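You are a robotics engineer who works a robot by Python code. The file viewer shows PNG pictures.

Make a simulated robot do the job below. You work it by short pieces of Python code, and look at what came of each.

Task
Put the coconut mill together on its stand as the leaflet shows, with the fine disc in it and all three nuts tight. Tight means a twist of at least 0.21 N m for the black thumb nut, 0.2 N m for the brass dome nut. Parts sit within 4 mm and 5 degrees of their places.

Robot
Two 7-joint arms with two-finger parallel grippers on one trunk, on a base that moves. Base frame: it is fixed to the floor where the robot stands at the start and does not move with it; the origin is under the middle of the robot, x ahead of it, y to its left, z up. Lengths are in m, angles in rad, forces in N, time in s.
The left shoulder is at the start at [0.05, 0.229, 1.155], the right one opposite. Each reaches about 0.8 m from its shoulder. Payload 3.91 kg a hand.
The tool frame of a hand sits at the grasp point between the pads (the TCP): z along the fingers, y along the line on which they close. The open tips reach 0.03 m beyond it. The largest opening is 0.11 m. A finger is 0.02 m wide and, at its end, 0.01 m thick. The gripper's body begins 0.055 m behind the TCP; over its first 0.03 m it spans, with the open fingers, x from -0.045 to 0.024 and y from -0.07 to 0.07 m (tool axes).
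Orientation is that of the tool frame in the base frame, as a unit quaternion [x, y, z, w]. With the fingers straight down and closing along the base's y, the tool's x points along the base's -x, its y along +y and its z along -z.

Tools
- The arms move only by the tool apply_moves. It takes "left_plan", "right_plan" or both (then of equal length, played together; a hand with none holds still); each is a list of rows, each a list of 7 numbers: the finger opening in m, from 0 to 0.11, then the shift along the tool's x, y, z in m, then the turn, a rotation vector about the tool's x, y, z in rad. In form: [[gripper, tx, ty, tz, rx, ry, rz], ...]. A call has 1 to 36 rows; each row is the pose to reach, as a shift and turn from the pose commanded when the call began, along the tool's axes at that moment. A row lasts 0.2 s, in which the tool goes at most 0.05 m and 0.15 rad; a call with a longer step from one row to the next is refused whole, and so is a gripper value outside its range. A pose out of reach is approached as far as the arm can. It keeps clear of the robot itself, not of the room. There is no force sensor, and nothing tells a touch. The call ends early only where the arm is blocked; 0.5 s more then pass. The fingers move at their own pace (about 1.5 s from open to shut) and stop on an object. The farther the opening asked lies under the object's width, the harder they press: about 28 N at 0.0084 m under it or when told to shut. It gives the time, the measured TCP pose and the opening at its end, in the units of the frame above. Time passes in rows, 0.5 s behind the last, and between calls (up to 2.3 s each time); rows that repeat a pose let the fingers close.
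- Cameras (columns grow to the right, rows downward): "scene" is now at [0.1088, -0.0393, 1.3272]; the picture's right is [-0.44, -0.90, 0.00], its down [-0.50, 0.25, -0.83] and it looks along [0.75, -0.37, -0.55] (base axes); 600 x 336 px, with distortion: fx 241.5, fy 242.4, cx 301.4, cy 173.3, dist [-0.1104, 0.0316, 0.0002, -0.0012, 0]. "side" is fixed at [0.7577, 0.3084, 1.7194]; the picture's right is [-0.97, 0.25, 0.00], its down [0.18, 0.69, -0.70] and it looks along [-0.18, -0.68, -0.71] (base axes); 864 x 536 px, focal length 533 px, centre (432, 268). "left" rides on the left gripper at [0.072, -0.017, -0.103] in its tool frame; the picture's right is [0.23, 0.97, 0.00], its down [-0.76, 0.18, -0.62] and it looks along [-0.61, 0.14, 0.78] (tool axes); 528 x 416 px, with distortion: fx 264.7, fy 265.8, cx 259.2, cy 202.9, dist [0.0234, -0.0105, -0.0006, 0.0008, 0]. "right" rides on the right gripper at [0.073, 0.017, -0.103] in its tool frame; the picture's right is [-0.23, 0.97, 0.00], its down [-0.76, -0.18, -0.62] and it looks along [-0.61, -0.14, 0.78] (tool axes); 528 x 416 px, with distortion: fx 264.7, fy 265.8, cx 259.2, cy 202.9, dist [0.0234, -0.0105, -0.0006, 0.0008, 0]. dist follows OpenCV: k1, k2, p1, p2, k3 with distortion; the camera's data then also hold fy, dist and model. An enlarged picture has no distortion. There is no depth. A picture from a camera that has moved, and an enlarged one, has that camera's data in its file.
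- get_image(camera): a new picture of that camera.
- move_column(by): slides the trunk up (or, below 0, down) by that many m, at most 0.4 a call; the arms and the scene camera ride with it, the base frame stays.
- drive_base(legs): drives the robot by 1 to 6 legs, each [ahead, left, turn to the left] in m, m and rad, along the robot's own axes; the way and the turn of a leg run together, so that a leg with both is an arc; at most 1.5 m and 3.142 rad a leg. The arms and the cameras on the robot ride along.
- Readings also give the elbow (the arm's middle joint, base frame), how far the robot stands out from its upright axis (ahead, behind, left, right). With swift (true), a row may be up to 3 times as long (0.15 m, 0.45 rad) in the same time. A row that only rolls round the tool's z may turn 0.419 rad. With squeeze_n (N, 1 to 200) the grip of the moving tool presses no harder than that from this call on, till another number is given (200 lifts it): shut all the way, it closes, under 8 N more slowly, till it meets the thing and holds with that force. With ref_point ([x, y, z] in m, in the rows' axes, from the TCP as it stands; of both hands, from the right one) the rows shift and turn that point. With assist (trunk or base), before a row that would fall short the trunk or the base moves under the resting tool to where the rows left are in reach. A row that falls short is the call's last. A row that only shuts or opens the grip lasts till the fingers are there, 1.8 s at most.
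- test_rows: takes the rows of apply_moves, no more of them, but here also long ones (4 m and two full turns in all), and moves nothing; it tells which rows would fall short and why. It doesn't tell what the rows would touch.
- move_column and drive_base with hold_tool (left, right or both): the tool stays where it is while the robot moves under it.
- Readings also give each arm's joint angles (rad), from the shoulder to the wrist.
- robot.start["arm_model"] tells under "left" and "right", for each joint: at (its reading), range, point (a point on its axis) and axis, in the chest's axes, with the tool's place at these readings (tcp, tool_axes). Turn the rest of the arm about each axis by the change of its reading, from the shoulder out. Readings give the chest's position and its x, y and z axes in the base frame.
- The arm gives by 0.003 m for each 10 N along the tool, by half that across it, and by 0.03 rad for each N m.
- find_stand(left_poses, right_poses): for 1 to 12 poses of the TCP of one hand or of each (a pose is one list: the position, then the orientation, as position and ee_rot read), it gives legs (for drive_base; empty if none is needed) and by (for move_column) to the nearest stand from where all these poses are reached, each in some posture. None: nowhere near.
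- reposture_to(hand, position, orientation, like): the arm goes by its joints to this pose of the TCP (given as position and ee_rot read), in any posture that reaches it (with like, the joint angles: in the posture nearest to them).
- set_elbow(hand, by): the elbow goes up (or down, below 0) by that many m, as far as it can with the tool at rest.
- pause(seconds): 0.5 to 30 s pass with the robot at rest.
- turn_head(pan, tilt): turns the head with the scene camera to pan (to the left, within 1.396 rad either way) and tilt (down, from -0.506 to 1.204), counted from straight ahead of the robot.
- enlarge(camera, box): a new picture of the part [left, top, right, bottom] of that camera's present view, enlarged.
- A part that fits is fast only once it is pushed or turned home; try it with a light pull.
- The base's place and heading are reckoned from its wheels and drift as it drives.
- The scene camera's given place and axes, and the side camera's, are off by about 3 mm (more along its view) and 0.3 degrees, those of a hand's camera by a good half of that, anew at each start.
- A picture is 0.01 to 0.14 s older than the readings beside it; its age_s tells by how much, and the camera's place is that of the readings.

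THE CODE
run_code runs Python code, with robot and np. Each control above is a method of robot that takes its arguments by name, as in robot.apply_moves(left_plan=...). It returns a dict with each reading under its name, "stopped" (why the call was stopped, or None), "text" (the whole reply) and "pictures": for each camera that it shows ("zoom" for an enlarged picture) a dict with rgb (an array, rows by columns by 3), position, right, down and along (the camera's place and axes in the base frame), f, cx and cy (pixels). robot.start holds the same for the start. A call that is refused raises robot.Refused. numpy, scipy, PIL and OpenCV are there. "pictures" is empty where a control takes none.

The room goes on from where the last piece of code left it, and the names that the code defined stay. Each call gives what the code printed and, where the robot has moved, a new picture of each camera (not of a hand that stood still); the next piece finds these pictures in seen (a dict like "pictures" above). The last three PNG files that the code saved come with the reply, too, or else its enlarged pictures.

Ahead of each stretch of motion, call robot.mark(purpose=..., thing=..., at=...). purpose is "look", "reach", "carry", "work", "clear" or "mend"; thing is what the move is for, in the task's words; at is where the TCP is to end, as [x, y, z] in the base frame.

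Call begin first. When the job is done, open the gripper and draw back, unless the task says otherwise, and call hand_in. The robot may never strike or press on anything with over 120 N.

Request:
begin()

```text
The code runs in /workdir/runs/start0.
time_s: 0.0
left_position: [0.4165, -0.0063, 1.2002]
left_ee_rot: [0.0, 1.0, 0.0, 0.0]
left_gripper_width: 0.11
left_joint angles: [2.021, 0.175, -1.4, 1.384, -1.162, 1.88, -1.829]
left_elbow: [0.3261, 0.2653, 1.2934]
right_position: [0.3062, -0.371, 1.2495]
right_ee_rot: [-0.002, 1.0, 0.0, -0.001]
right_gripper_width: 0.1101
right_joint angles: [0.012, 2.065, 0.611, 1.81, -0.887, 1.97, -2.606]
right_elbow: [0.0632, -0.4979, 1.3109]
trunk travel left (down, up): [-0.375, 0.128]
robot x, y, heading: [0.0025, -0.0019, -0.001]
stands out: [0.462, 0.295, 0.327, 0.568]
chest position: [0.0, -0.0002, 1.155]
chest axes: [[1.0, 0.0, 0.0], [0.0, 1.0, 0.0], [0.0, 0.0, 1.0]]
head pan, tilt: [-0.459, 0.586]
at 0 s; pictures: scene, right, left, side
```

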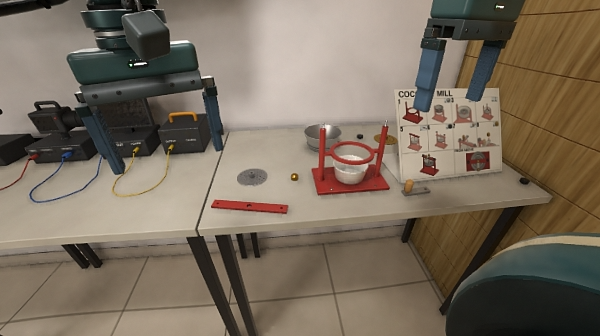

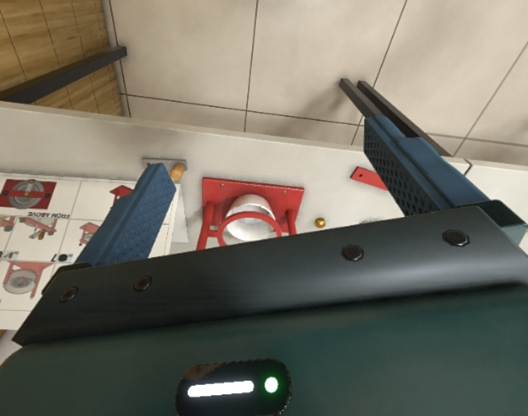

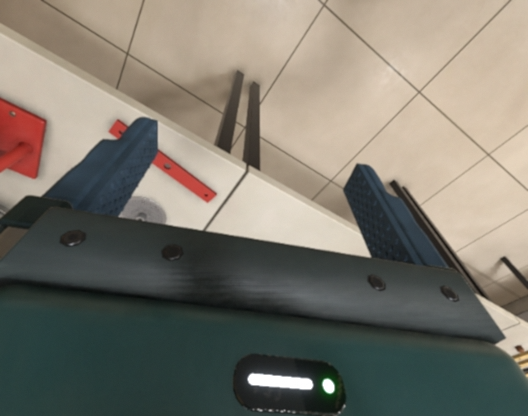

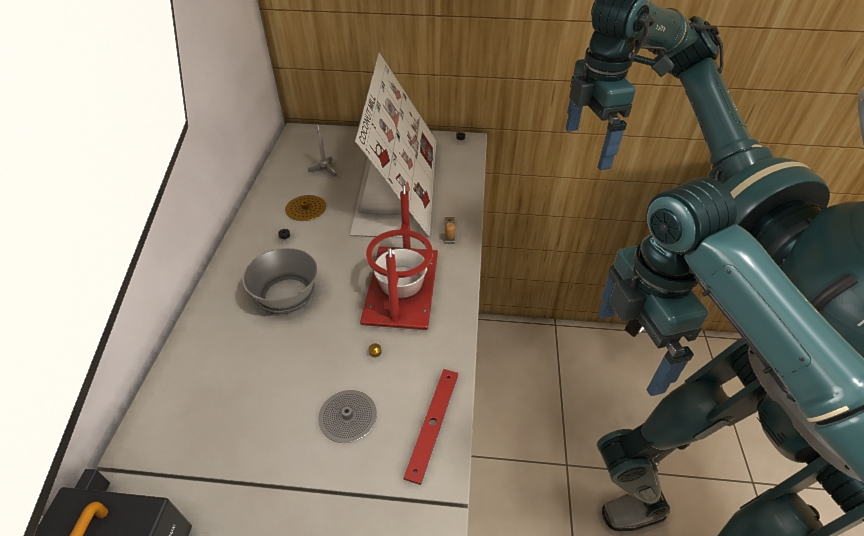

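```python
import numpy as np, cv2
from PIL import Image
print(robot.start.keys())
print(robot.start['arm_model'])
print({k:{kk:vv for kk,vv in v.items() if kk!='rgb'} for k,v in robot.start['pictures'].items()})
r=robot.enlarge(camera='scene',box=[385,80,510,190])
print(r['text'])
z=r['pictures']['zoom'];print(z['rgb'].shape)
```

```text
dict_keys(['stopped', 'text', 'time_s', 'left_position', 'left_ee_rot', 'left_gripper_width', 'left_joint angles', 'left_elbow', 'right_position', 'right_ee_rot', 'right_gripper_width', 'right_joint angles', 'right_elbow', 'trunk travel left (down, up)', 'robot x, y, heading', 'stands out', 'chest position', 'chest axes', 'head pan, tilt', 'pictures', 'arm_model'])
{'left': {'at': [2.02109, 0.17523, -1.39958, 1.38474, -1.16187, 1.87902, -1.82858], 'range': [[-1.15192, 2.96706], [-0.40143, 2.56563], [-2.56563, 2.56563], [0.03491, 2.51327], [-2.86234, 2.86234], [-2.00713, 2.00713], [-3.00197, 3.00197]], 'point': [[0.05, 0.1646, 0.0], [0.05, 0.229, 0.0], [0.1324, 0.2452, 0.0399], [0.3264, 0.2637, 0.1374], [0.3669, 0.1822, 0.1741], [0.4165, -0.0057, 0.2361], [0.4165, -0.0057, 0.1811]], 'axis': [[0.0, -1.0, 0.0], [-0.4353, 0.0, 0.9003], [-0.8865, -0.1744, -0.4286], [0.4556, -0.1677, -0.8742], [-0.2432, 0.9213, -0.3035], [0.9669, 0.2553, 0.0001], [-0.0001, 0.0002, 1.0]], 'slides': [False, False, False, False, False, False, False], 'tcp': [0.4165, -0.0057, 0.0461], 'tool_axes': [[-1.0, -0.0003, -0.0001], [-0.0003, 1.0, -0.0002], [0.0001, -0.0002, -1.0]]}, 'right': {'at': [0.01274, 2.06438, 0.61069, 1.80938, -0.88698, 1.97013, -2.60508], 'range': [[-1.15192, 2.96706], [-0.40143, 2.56563], [-2.56563, 2.56563], [0.03491, 2.51327], [-2.86234, 2.86234], [-2.00713, 2.00713], [-3.00197, 3.00197]], 'point': [[0.05, -0.1646, 0.0], [0.05, -0.229, 0.0],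 [0.0494, -0.3109, 0.0441], [0.0644, -0.4966, 0.1572], [0.1441, -0.4671, 0.2061], [0.3055, -0.3708, 0.2855], [0.3055, -0.3708, 0.2305]], 'axis': [[0.0, -1.0, 0.0], [-0.9999, 0.0, -0.0127], [-0.006, -0.8806, 0.4738], [-0.5825, 0.3882, 0.7141], [0.7912, 0.4721, 0.3888], [-0.5124, 0.8588, -0.0001], [0.0001, -0.0001, -1.0]], 'slides': [False, False, False, False, False, False, False], 'tcp': [0.3055, -0.3708, 0.0955], 'tool_axes': [[-1.0, -0.0015, -0.0001], [-0.0015, 1.0, -0.0001], [0.0001, -0.0001, -1.0]]}}
{'scene': {'position': array([ 0.1088, -0.0393,  1.3272]), 'right': array([-0.4434, -0.8963,  0.    ]), 'down': array([-0.4966,  0.2457, -0.8325]), 'along': array([ 0.7462, -0.3691, -0.5541]), 'f': 241.5, 'cx': 301.4, 'cy': 173.3, 'fy': 242.4, 'dist': array([-0.1104,  0.0316,  0.0002, -0.0012,  0.    ]), 'model': 'radial', 'age_s': 0.043}, 'right': {'position': array([ 0.2329, -0.3549,  1.3547]), 'right': array([2.258e-01, 9.742e-01, 6.000e-04]), 'down': array([ 0.7619, -0.177 ,  0.623 ]), 'along': array([ 0.607 , -0.1402, -0.7822]), 'f': 264.7, 'cx': 259.2, 'cy': 202.9, 'fy': 265.8, 'dist': array([ 0.0234, -0.0105, -0.0006,  0.0008,  0.    ]), 'model': 'radial', 'age_s': 0.049}, 'left': {'position': array([ 0.346 , -0.0233,  1.3038]), 'right': array([-2.283e-01,  9.736e-01, -4.000e-04]), 'down': array([0.7617, 0.1788, 0.6228]), 'along': array([ 0.6065,  0.1419, -0.7824]), 'f': 264.7, 'cx': 259.2, 'cy': 202.9, 'fy': 265.8, 'dist': array([ 0.0234, -0.0105, -0.0006,  0.0008,  0.    ]), 'model': 'radial', 'age_s': 0.034}, 'side': {'position': array([0.7577, 0.3084, 1.7194]), 'right': array([-0.9676,  0.2526,  0.    ]), 'down': array([ 0.1805,  0.6914, -0.6995]), 'along': array([-0.1767, -0.6768, -0.7146]), 'f': 532.8, 'cx': 432.0, 'cy': 268.0, 'age_s': 0.028}}
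2.78 times; it has an f, cx and cy of its own
(332, 600, 3)
at 0 s; pictures: 002_zoom.png
```

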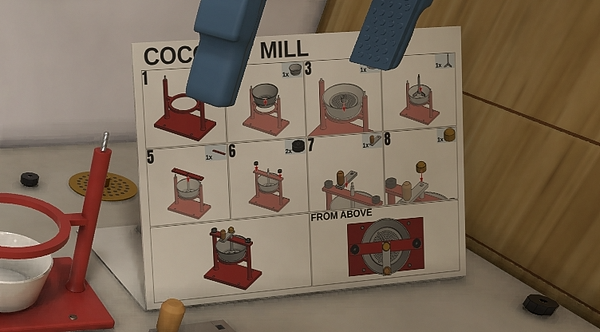

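```python
def zoom(cam,box,name=None,scale=1):
    r=robot.enlarge(camera=cam,box=box)
    z=r['pictures']['zoom']
    if name:
        im=Image.fromarray(z['rgb'])
        if scale!=1: im=im.resize((int(im.width*scale),int(im.height*scale)),Image.LANCZOS)
        im.save(name)
    return z
zoom('scene',[394,95,454,131],'a.png',2)
zoom('scene',[444,95,504,131],'b.png',2)
zoom('scene',[394,124,454,160],'c.png',2)
```

```text
at 0 s; pictures: a.png, b.png, c.png
```

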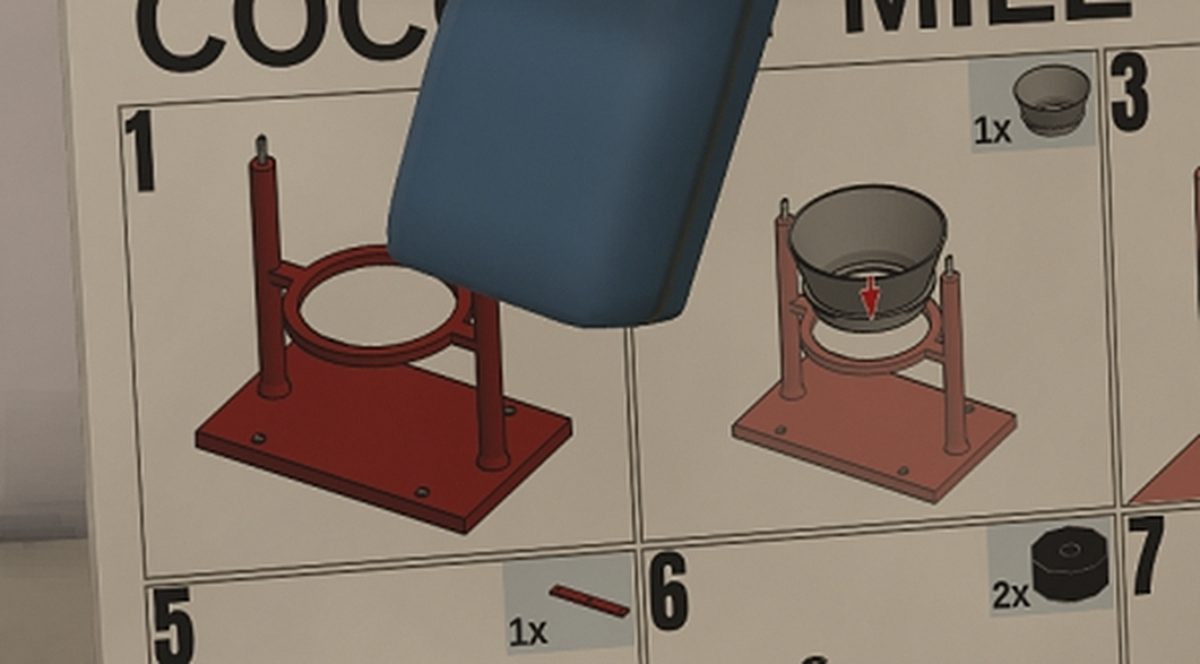

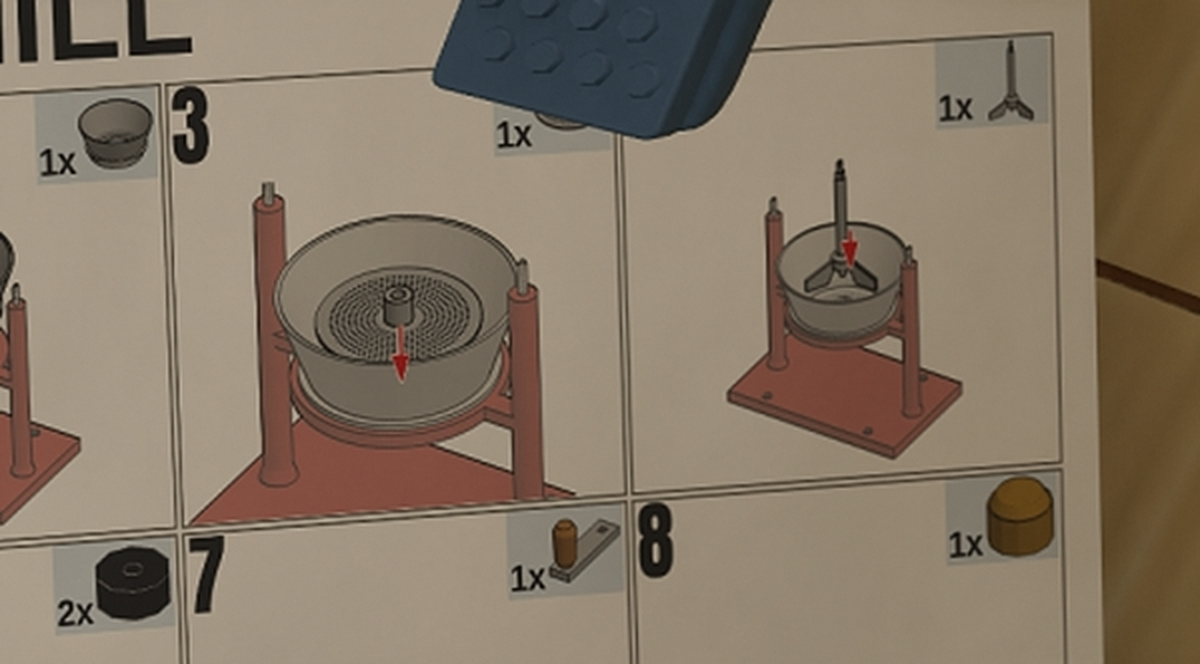

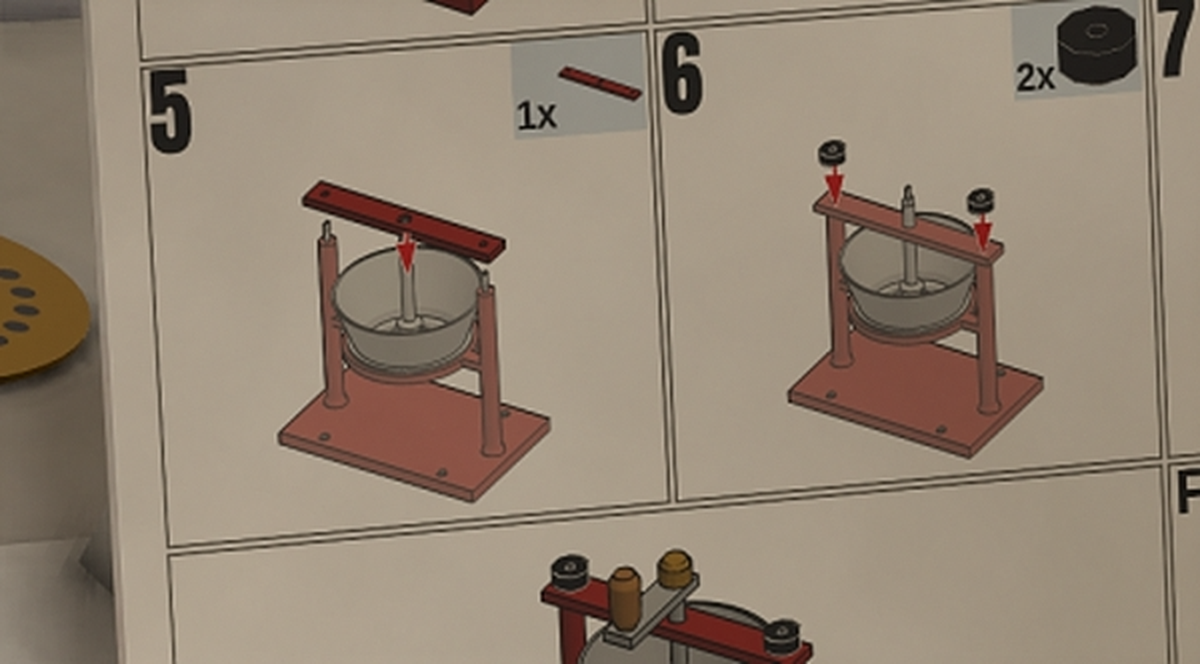

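```python
zoom('scene',[446,120,506,156],'a.png',2)
zoom('scene',[446,145,506,181],'b.png',2)
zoom('scene',[398,147,458,183],'c.png',2)
```

```text
at 0 s; pictures: a.png, b.png, c.png
```

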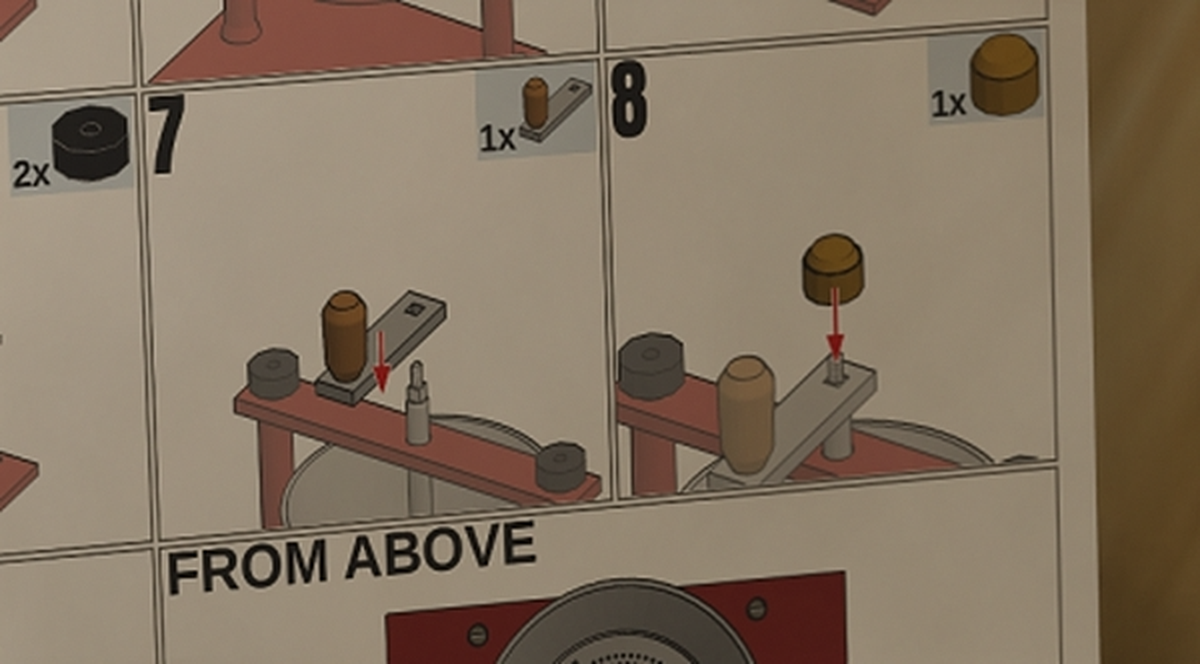

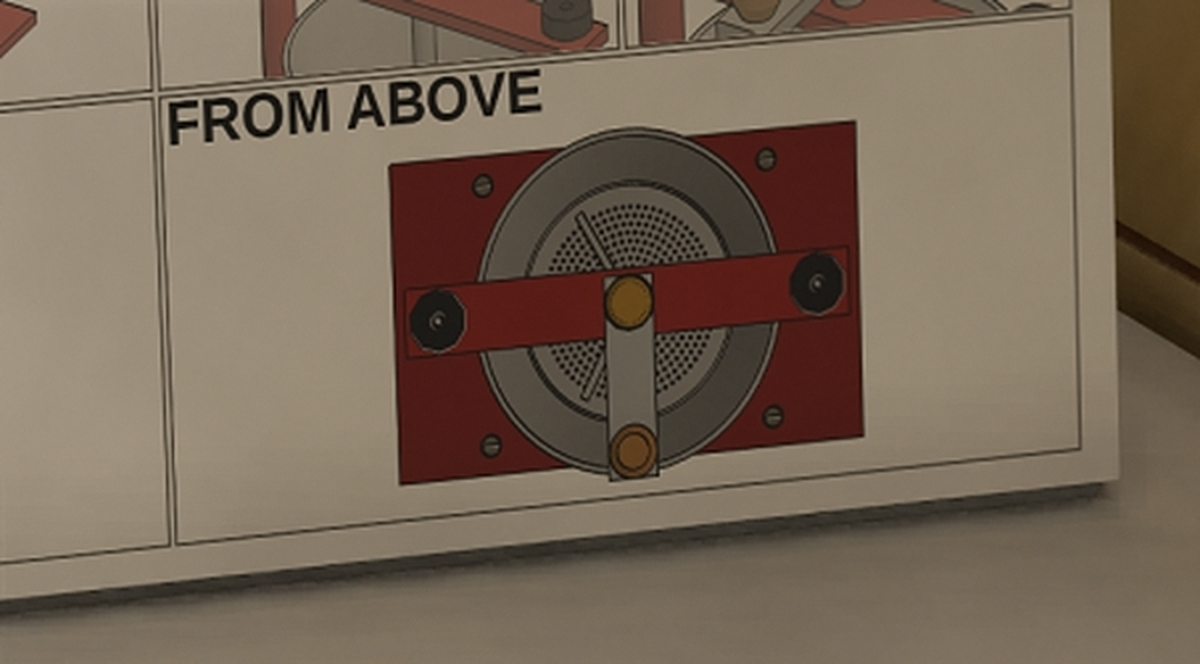

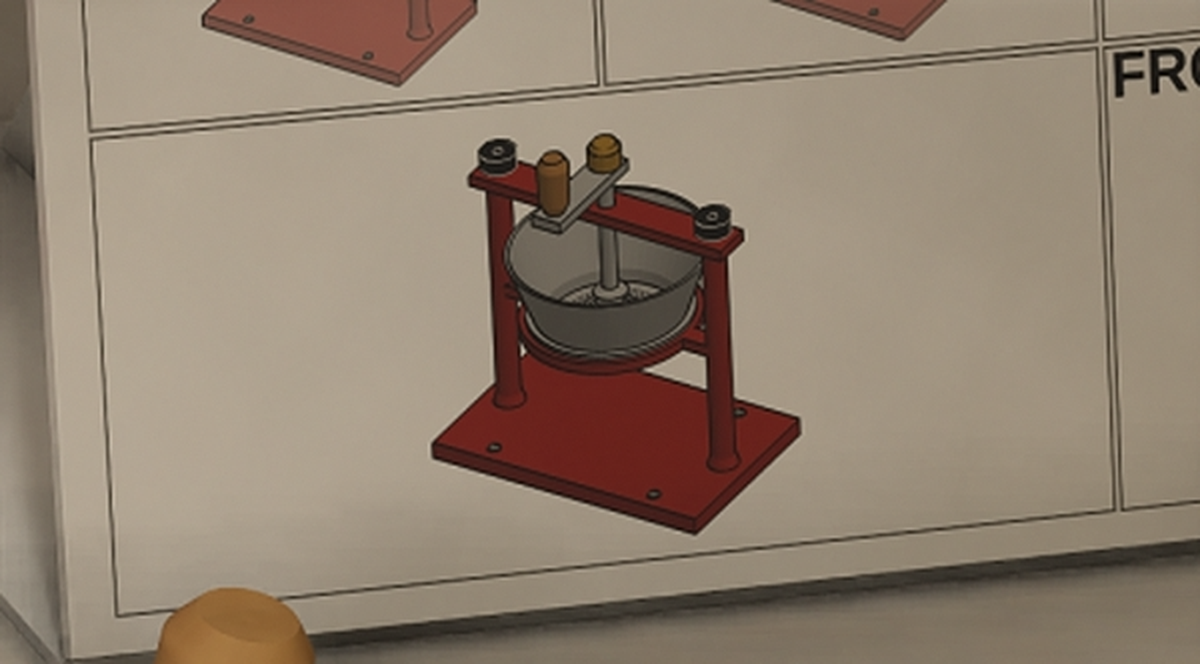

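```python
zoom('side',[330,175,490,345],'a.png',1.3)
zoom('side',[230,110,380,330],'b.png',1.3)
zoom('side',[300,330,480,495],'c.png',1.3)
```

```text
at 0 s; pictures: a.png, b.png, c.png
```

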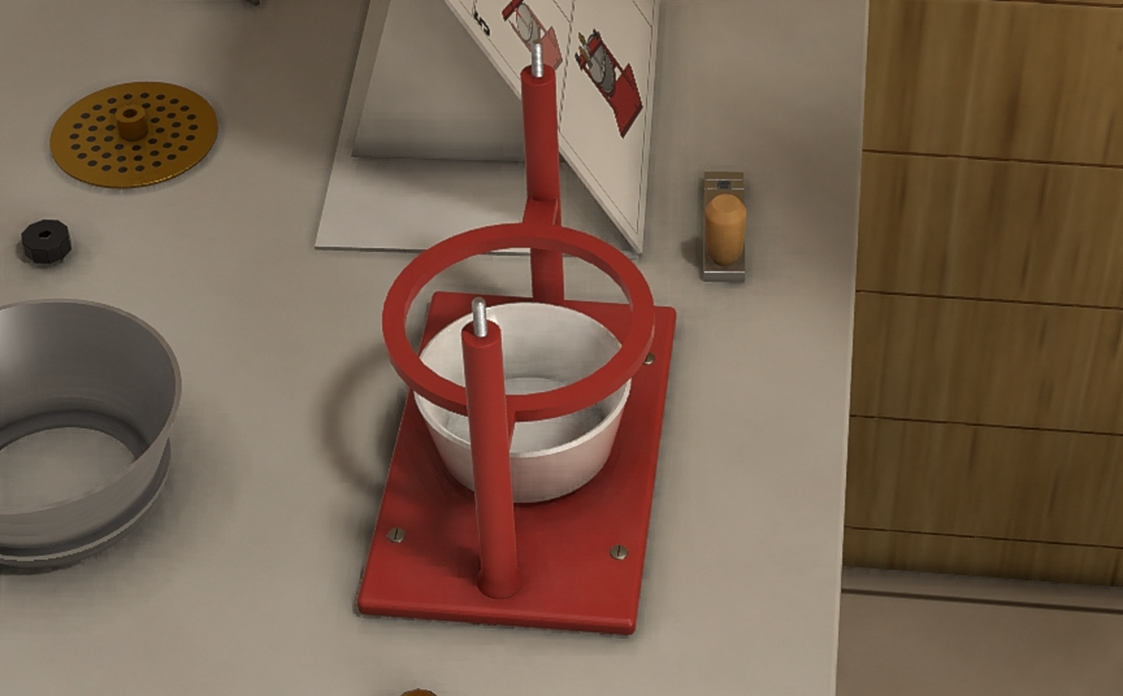

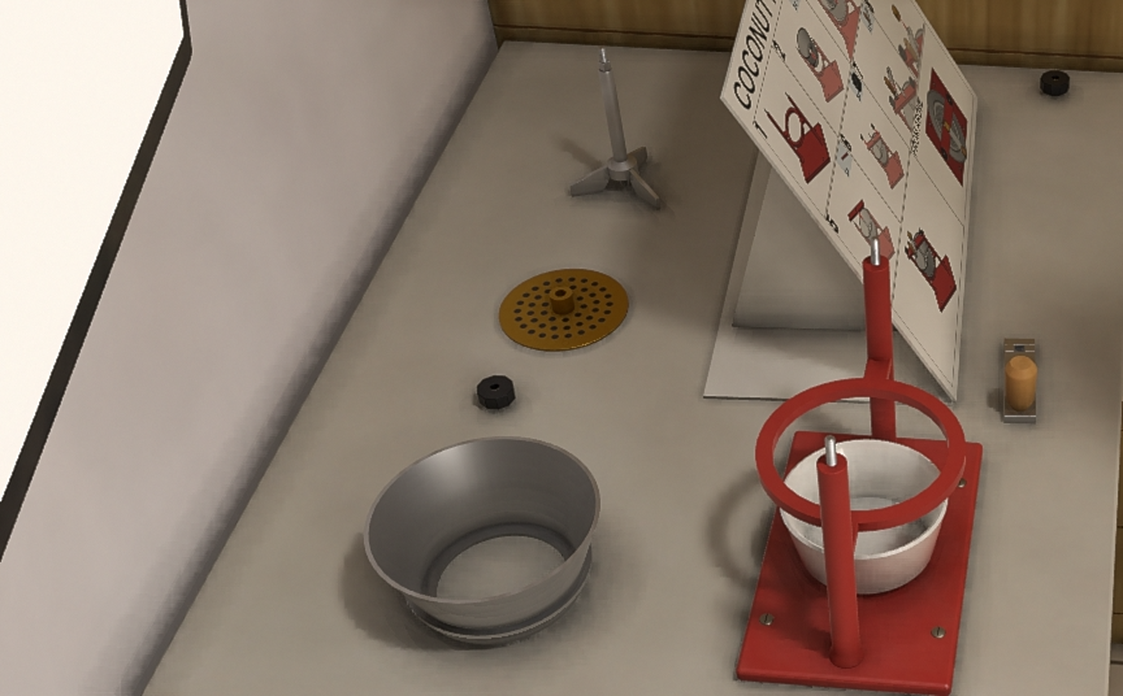

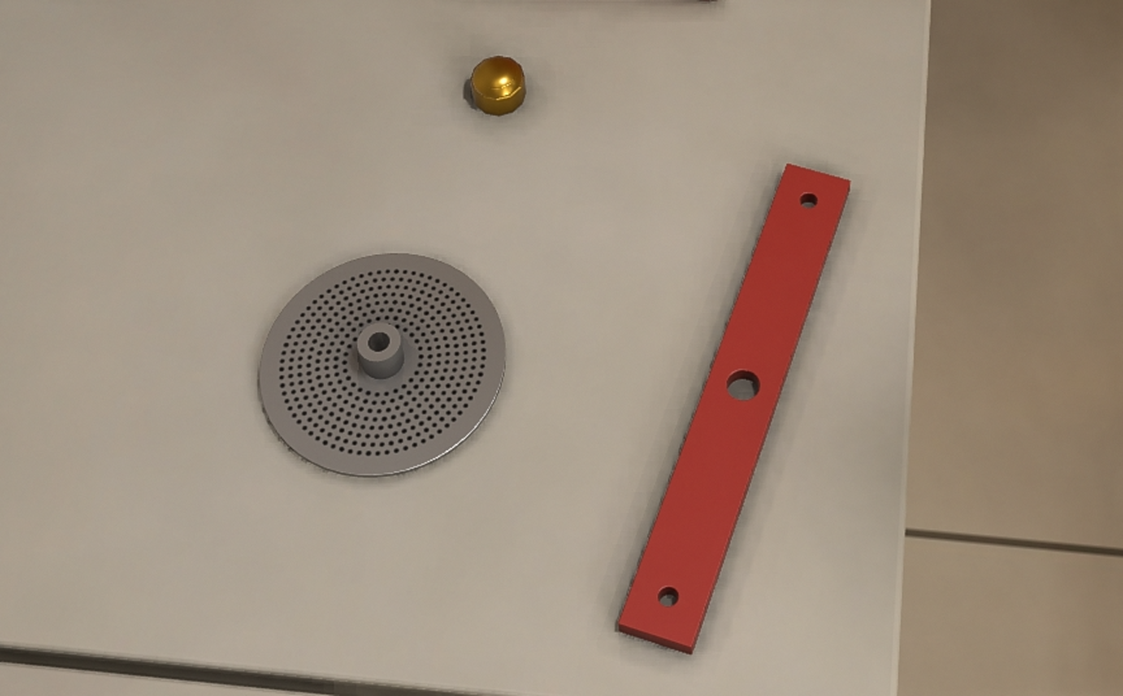

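```python
zoom('scene',[295,115,415,200],'a.png',2)
zoom('scene',[200,155,320,222],'b.png',2)
zoom('scene',[385,160,555,215],'c.png',2)
```

```text
at 0 s; pictures: a.png, b.png, c.png
```

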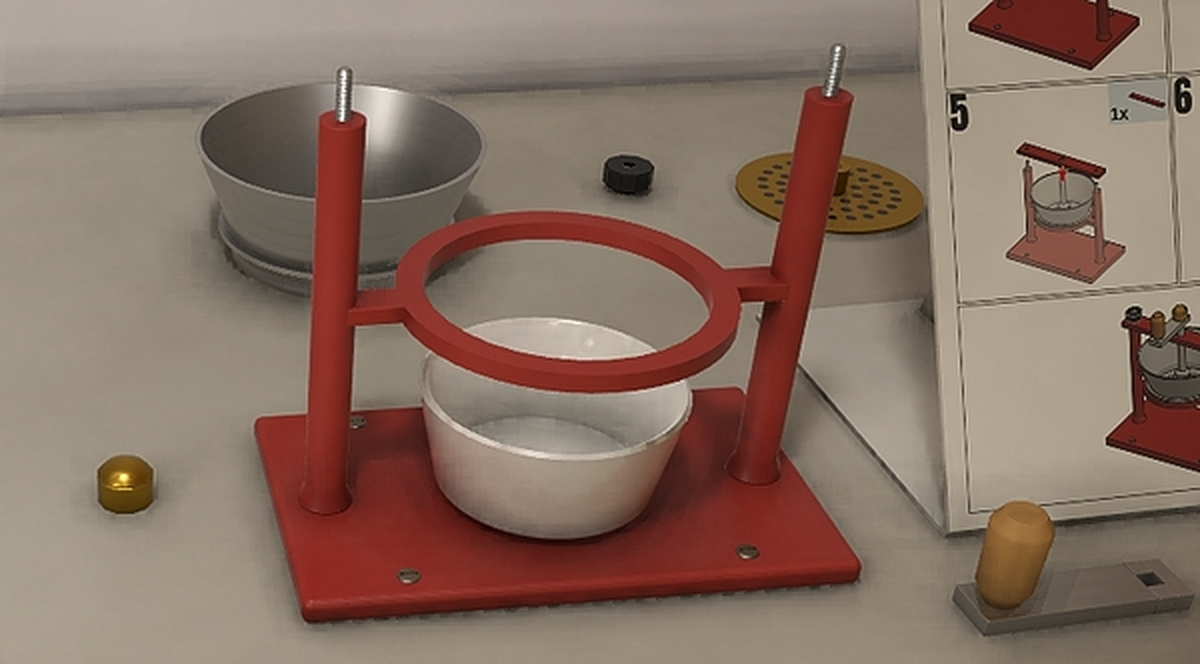

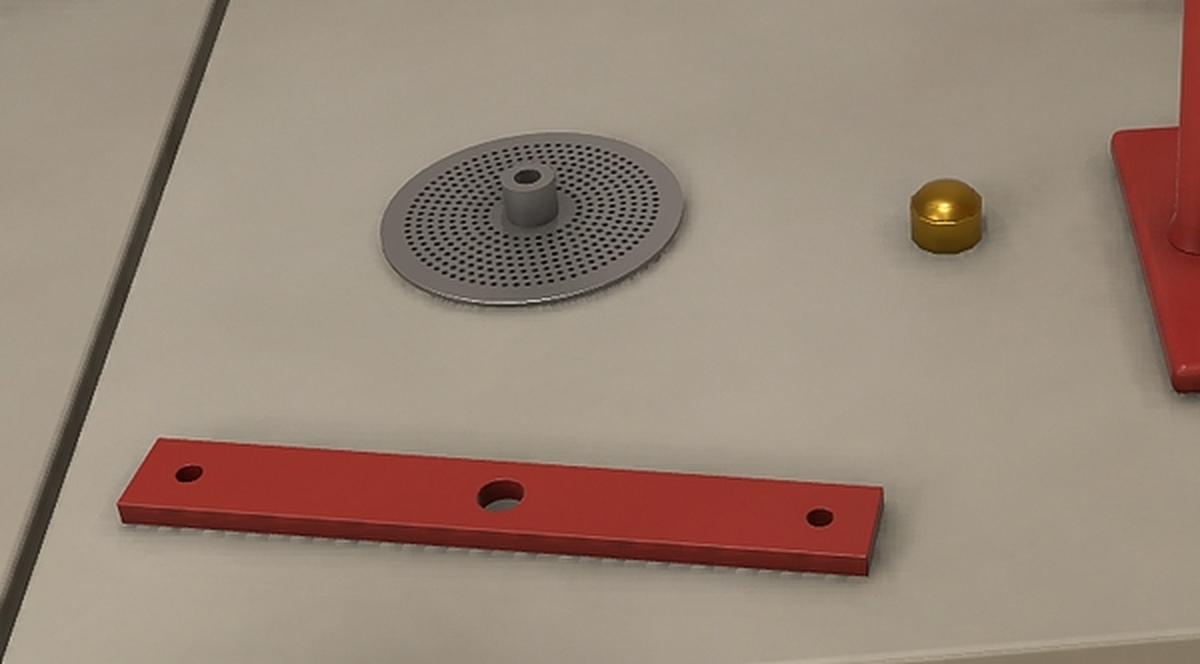

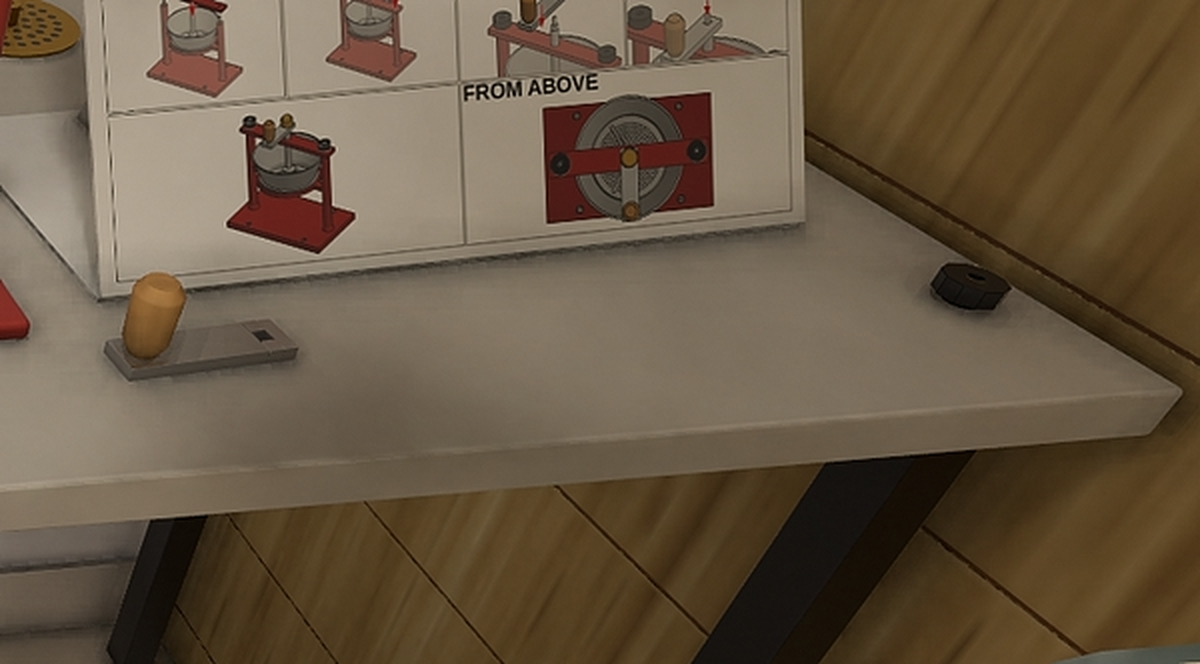

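```python
from scipy.spatial.transform import Rotation as Rot
from scipy.optimize import least_squares
np.set_printoptions(precision=4,suppress=True,linewidth=150)
def camR(p):
    M=np.array([p['right'],p['down'],p['along']],float)
    u,s,vt=np.linalg.svd(M); return u@vt
def Kof(p): return np.array([[p['f'],0,p['cx']],[0,p.get('fy',p['f']),p['cy']],[0,0,1.]])
def distof(p):
    d=p.get('dist',None)
    return np.zeros(5) if d is None else np.array(d,float)
def ray(p,uv):
    uv=np.array(uv,float).reshape(-1,1,2)
    n=cv2.undistortPointsIter(uv,Kof(p),distof(p),None,None,(cv2.TERM_CRITERIA_COUNT|cv2.TERM_CRITERIA_EPS,50,1e-10)).reshape(-1,2)
    d=np.c_[n,np.ones(len(n))]@camR(p)
    d/=np.linalg.norm(d,axis=1)[:,None]
    return d if len(d)>1 else d[0]
def proj(p,X):
    X=np.array(X,float).reshape(-1,3)
    c=(X-np.array(p['position']))@camR(p).T
    uv,_=cv2.projectPoints(c,np.zeros(3),np.zeros(3),Kof(p),distof(p))
    uv=uv.reshape(-1,2)
    return uv if len(uv)>1 else uv[0]
def onz(p,uv,z):
    d=ray(p,uv); o=np.array(p['position'])
    if d.ndim==1: return o+d*(z-o[2])/d[2]
    return o+d*((z-o[2])/d[:,2])[:,None]
def tri(*obs):
    A=np.zeros((3,3));b=np.zeros(3)
    L=[]
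    for p,uv in obs:
        d=ray(p,uv);o=np.array(p['position']);M=np.eye(3)-np.outer(d,d);A+=M;b+=M@o;L.append((M,o))
    X=np.linalg.solve(A,b)
    return X,[round(float(np.linalg.norm(M@(X-o)))*1000,2) for M,o in L]
def meta(p): return {k:v for k,v in p.items() if k!='rgb'}
def show(p,name,box=None,scale=None,pts=None,lines=None,grid=True,gain=1.0):
    im=p['rgb']
    if box is None: box=[0,0,im.shape[1],im.shape[0]]
    box=[int(round(b)) for b in box]
    box=[max(0,box[0]),max(0,box[1]),min(im.shape[1],box[2]),min(im.shape[0],box[3])]
    sub=im[box[1]:box[3],box[0]:box[2]]
    if gain!=1: sub=np.clip(sub.astype(float)*gain,0,255).astype(np.uint8)
    if scale is None: scale=min(1100/sub.shape[1],850/sub.shape[0])
    o=cv2.resize(sub,None,fx=scale,fy=scale,interpolation=cv2.INTER_CUBIC).copy()
    T=lambda q:(int(round(((q[0]-box[0]+.5)*scale-.5)*16)),int(round(((q[1]-box[1]+.5)*scale-.5)*16)))
    if grid:
        st=[s for s in (2,5,10,20,50,100) if s*scale>=55][0]
        for x in range((box[0]//st+1)*st,box[2],st):
            X=T((x,0))[0]//16; cv2.line(o,(X,0),(X,10),(0,255,255),1); cv2.putText(o,str(x),(X-12,24),0,.42,(0,255,255),1)
            for y in range((box[1]//st+1)*st,box[3],st):
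                cv2.circle(o,T((x,y)),16,(0,255,255),-1,8,4)
        for y in range((box[1]//st+1)*st,box[3],st):
            Y=T((0,y))[1]//16; cv2.line(o,(0,Y),(10,Y),(0,255,255),1); cv2.putText(o,str(y),(12,Y+4),0,.42,(0,255,255),1)
    if pts is not None:
        for q in np.array(pts).reshape(-1,2): cv2.circle(o,T(q),36,(0,255,0),-1,16,4)
    if lines is not None:
        for l in lines: cv2.polylines(o,[np.array([T(q) for q in l],np.int32)],False,(0,255,0),1,16,4)
    Image.fromarray(o).save(name)
Z={}
Z['sc_stand']=zoom('scene',[300,115,400,200])
Z['sd_stand']=zoom('side',[350,178,460,335])
print(meta(Z['sc_stand']),meta(Z['sd_stand']))
show(Z['sc_stand'],'a.png');show(Z['sd_stand'],'b.png',box=[250,0,620,536])
```

```text
{'position': array([ 0.1088, -0.0393,  1.3272]), 'right': array([-0.4434, -0.8963,  0.    ]), 'down': array([-0.4966,  0.2457, -0.8325]), 'along': array([ 0.7462, -0.3691, -0.5541]), 'f': 923.1, 'cx': 109.1, 'cy': 227.9, 'age_s': 0.043} {'position': array([0.7577, 0.3084, 1.7194]), 'right': array([-0.9676,  0.2526,  0.    ]), 'down': array([ 0.1805,  0.6914, -0.6995]), 'along': array([-0.1767, -0.6768, -0.7146]), 'f': 1819.0, 'cx': 524.2, 'cy': 307.3, 'age_s': 0.028}
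at 0 s; pictures: a.png, b.png
```

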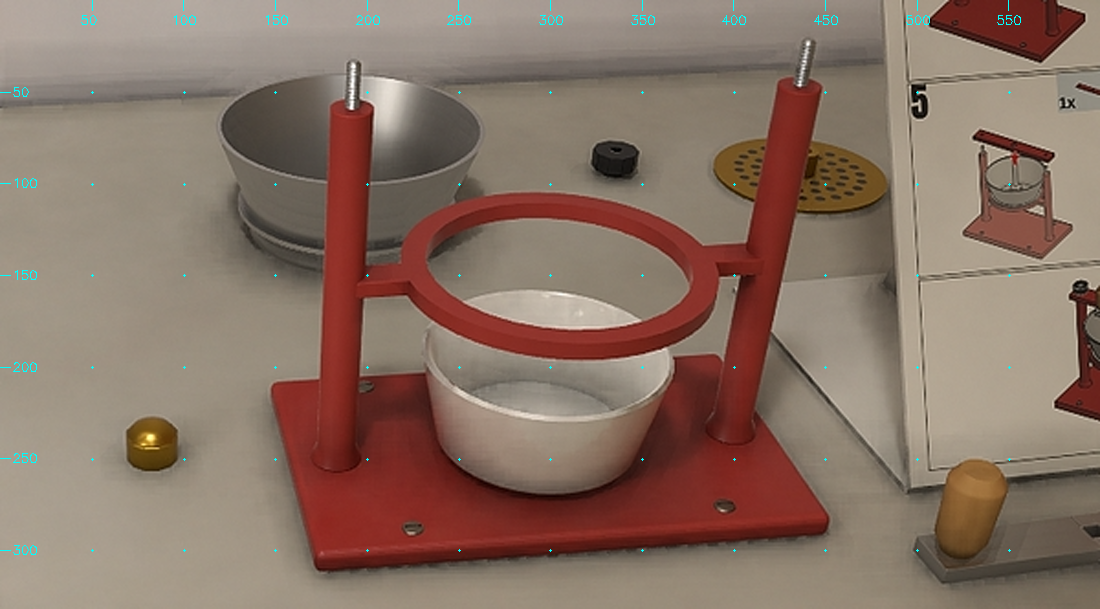

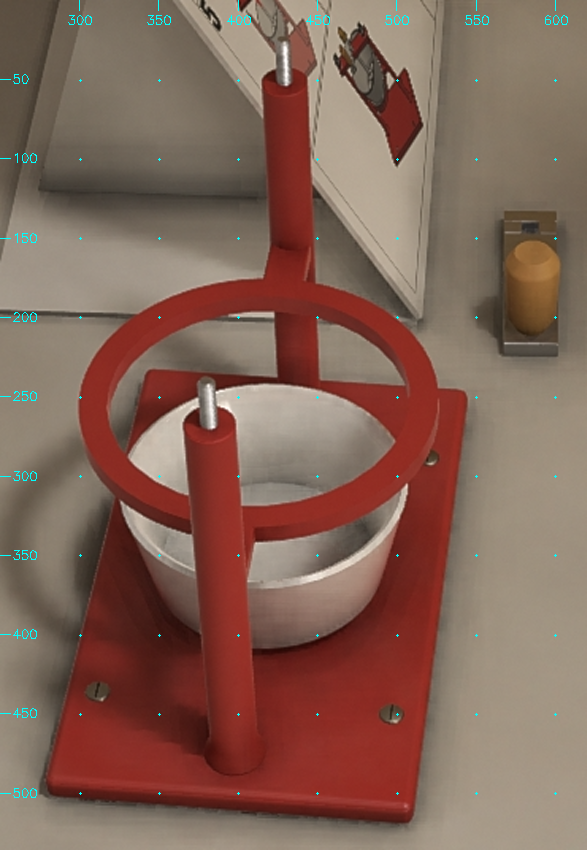

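```python
a,b=Z['sc_stand'],Z['sd_stand']
P={}
for n,u,v in [('studL_tip',(192.5,34.5),(379.5,240)),('studL_base',(192,58),(381.5,268)),('studR_tip',(440.5,23),(428,25)),('studR_base',(436,45.5),(429.5,52.5)),
 ('scr_fl',(224.8,287),(496.5,449.5)),('scr_fr',(394.5,275.5),(521.5,288)),('scr_bl',(198.5,210),(311,434.5)),('knobtop',(533,257),(586,160))]:
    P[n],e=tri((a,u),(b,v));print(n,P[n],e)
S0=robot.start['pictures']
for n,u,v in [('dome',(294.5,176),(375,349.5)),('disc hub',(252.5,174),(347,411)),('barmid',(250,206),(432.5,421.7)),('nutA',(359.5,136),(284,232.5)),('nutB',(524,180),(461,134.5)),('hopper',(323,131),(280.5,275))]:
    P[n],e=tri((S0['scene'],u),(S0['side'],v));print(n,P[n],e)
```

```text
studL_tip [ 0.6568 -0.377   1.0689] [2.12, 2.12]
studL_base [ 0.6569 -0.3771  1.0497] [2.99, 2.99]
studR_tip [ 0.5916 -0.5529  1.0691] [3.41, 3.41]
studR_base [ 0.5916 -0.5522  1.0505] [4.43, 4.43]
scr_fl [ 0.5955 -0.3814  0.8768] [2.64, 2.64]
scr_fr [ 0.546  -0.5113  0.8776] [3.51, 3.51]
scr_bl [ 0.7017 -0.4204  0.878 ] [2.73, 2.73]
knobtop [ 0.4819 -0.5836  0.914 ] [3.69, 3.69]
dome [ 0.711  -0.3096  0.8751] [2.75, 2.75]
disc hub [ 0.7822 -0.1886  0.8777] [1.06, 1.06]
barmid [ 0.6412 -0.137   0.8672] [1.54, 1.54]
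nutA [ 0.8581 -0.6918  0.8805] [2.79, 2.79]
nutB [ 0.3278 -0.9989  0.882 ] [4.95, 4.95]
hopper [ 0.8675 -0.5054  0.9324] [6.78, 6.78]
at 0 s; pictures: none, as the robot has not moved
```

```python
def zoomat(cam,X,full=None,mag=6.0):
    p=full if full is not None else robot.get_image(camera=cam)['pictures'][cam]
    u,v=proj(p,X); H,W=p['rgb'].shape[:2]
    w,h=W/mag/2,H/mag/2
    u=min(max(u,w),W-w); v=min(max(v,h),H-h)
    return zoom(cam,[int(round(u-w)),int(round(v-h)),int(round(u+w)),int(round(v+h))])
def tile(p,c,half=30,size=360,label='',gain=1.0,pts=None,lines=None):
    im=p['rgb']; x0=int(round(c[0]))-half;y0=int(round(c[1]))-half
    s=size/(2*half)
    M=np.array([[s,0,(-x0+.5)*s-.5],[0,s,(-y0+.5)*s-.5]])
    o=cv2.warpAffine(im,M,(size,size),flags=cv2.INTER_CUBIC)
    if gain!=1: o=np.clip(o.astype(float)*gain,0,255).astype(np.uint8)
    st=[q for q in (5,10,20,50,100) if q*s>=40][0]
    T=lambda q:(int(round((M[0,0]*q[0]+M[0,2])*16)),int(round((M[1,1]*q[1]+M[1,2])*16)))
    for x in range((x0//st+1)*st,x0+2*half,st):
        X=T((x,0))[0]//16; cv2.putText(o,str(x),(X-12,12),0,.38,(0,255,255),1)
        for y in range((y0//st+1)*st,y0+2*half,st): cv2.circle(o,T((x,y)),16,(0,255,255),-1,8,4)
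    for y in range((y0//st+1)*st,y0+2*half,st):
        Y=T((0,y))[1]//16; cv2.putText(o,str(y),(1,Y+4),0,.38,(0,255,255),1)
    if pts is not None:
        for q in np.array(pts).reshape(-1,2): cv2.circle(o,T(q),30,(0,255,0),-1,16,4)
    if lines is not None:
        for l in lines: cv2.polylines(o,[np.array([T(q) for q in l],np.int32)],False,(0,255,0),1,16,4)
    cv2.putText(o,label,(30,size-6),0,.5,(255,255,0),1)
    return o
def mosaic(tiles,name,cols=3):
    while len(tiles)%cols: tiles=tiles+[np.zeros_like(tiles[0])]
    Image.fromarray(np.vstack([np.hstack(tiles[i:i+cols]) for i in range(0,len(tiles),cols)])).save(name)
sd=S0['side'];sc=S0['scene']
zt=0.86
for n,uv in [('edge front far',(487,134)),('edge front near',(468,505)),('back far',(286,123)),('back near',(99,468)),('rotor',(324,168)),('leaf bl',(351,235)),('leaf fl',(431,235))]:
    print(n,onz(sd,uv,zt))
for n,u,v in [('leaf TL',(394,89.5),(355,143)),('leaf TR',(499.5,87),(379.5,53.5)),('leaf BL',(401.5,182.5),(431,235)),('leaf BR',(503,171),(436,143))]:
    P[n],e=tri((sc,u),(sd,v));print(n,P[n],e)
r1=zoom('side',[290,115,360,185]);r2=zoom('side',[560,380,864,536])
show(r1,'a.png',gain=1.3);show(r2,'b.png',gain=1.3)
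```

```text
edge front far [ 0.244  -1.0072  0.86  ]
edge front near [0.6222 0.0133 0.86  ]
back far [ 0.8221 -1.2231  0.86  ]
back near [ 1.1937 -0.1974  0.86  ]
rotor [ 0.7364 -0.9554  0.86  ]
leaf bl [ 0.7055 -0.6621  0.86  ]
leaf fl [ 0.5195 -0.6135  0.86  ]
leaf TL [ 0.6702 -0.6431  1.1289] [6.8, 6.8]
leaf TR [ 0.543  -1.0375  1.1346] [9.7, 9.7]
leaf BL [ 0.5225 -0.6029  0.8751] [3.84, 3.84]
leaf BR [ 0.4016 -1.0024  0.8698] [10.81, 10.81]
at 0 s; pictures: a.png, b.png
```

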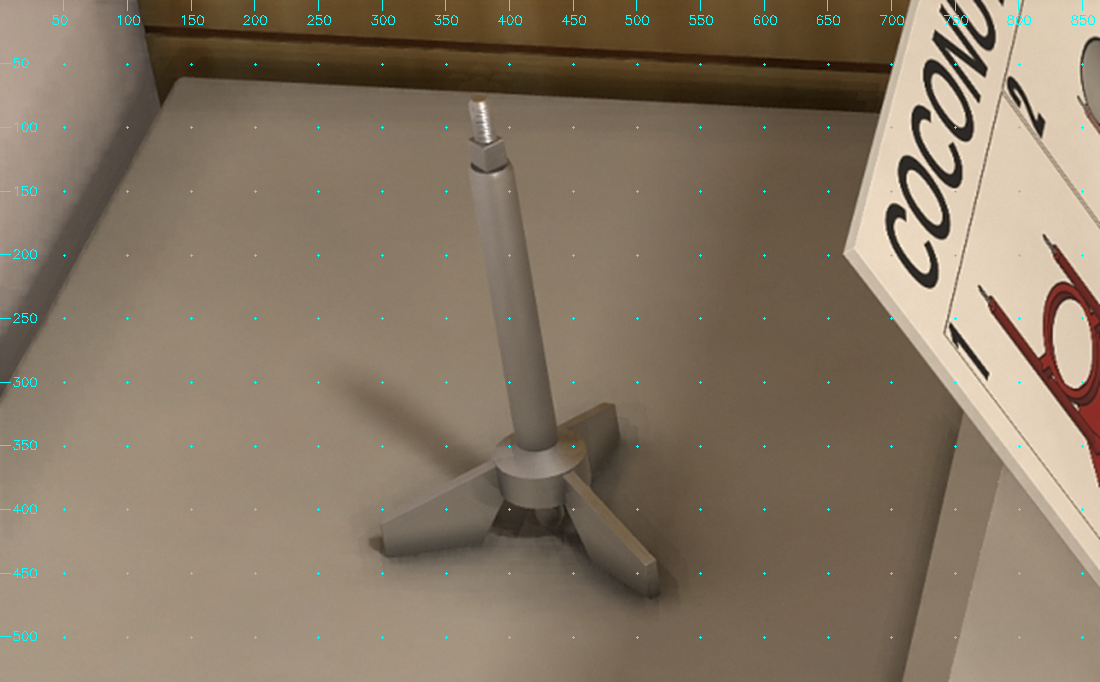

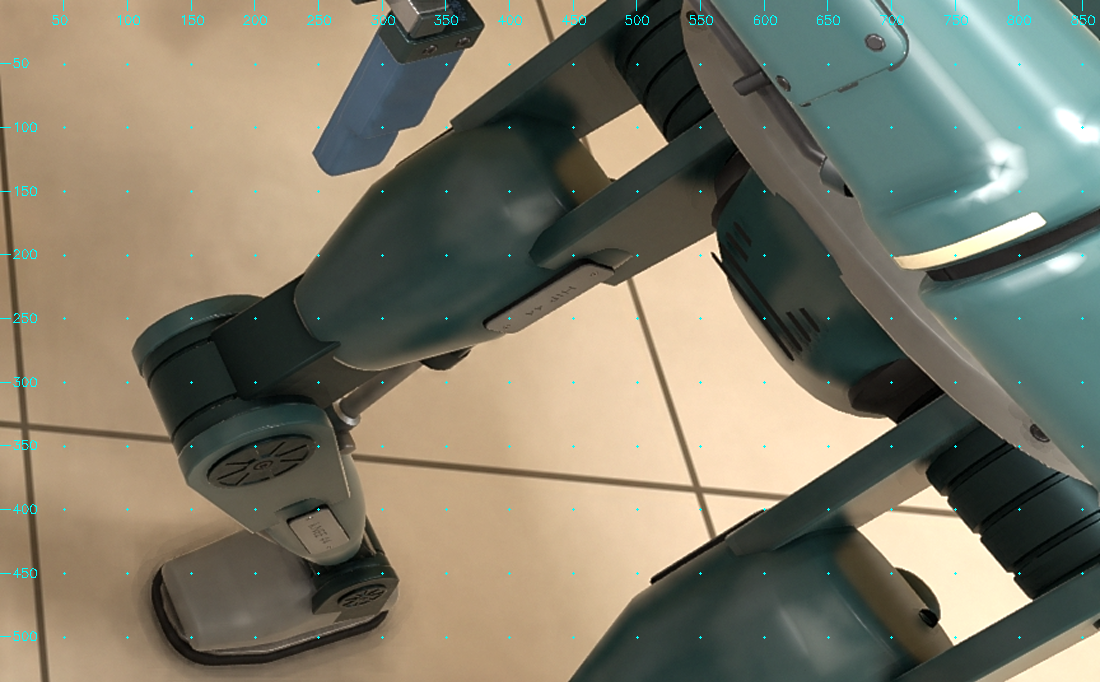

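```python
for n,u,v in [('barL',(219,202.5),(415.7,470.5)),('barR',(282,207.5),(449,377.5)),('crankhole',(422,190),(450,220)),('tablecorner',(552.5,197),(487,134))]:
    P[n],e=tri((sc,u),(sd,v));print(n,P[n],e)
names=['studL_tip','studR_tip','scr_fl','scr_fr','scr_bl','barL','barmid','barR','disc hub','nutA','nutB','crankhole']
ZZ={}
for cam,f in (('scene','a.png'),('side','b.png')):
    T=[]
    for n in names:
        z=zoomat(cam,P[n],S0[cam]); ZZ[cam,n]=z
        T.append(tile(z,proj(z,P[n]),half=30,size=300,label=n,gain=1.3))
    mosaic(T,f,4)
```

```text
barL [ 0.6902 -0.0581  0.8717] [1.74, 1.74]
barR [ 0.5895 -0.2145  0.8718] [2.43, 2.43]
crankhole [ 0.4651 -0.639   0.8747] [0.16, 0.16]
tablecorner [ 0.2411 -1.0126  0.8639] [6.53, 6.53]
at 0 s; pictures: a.png, b.png
```

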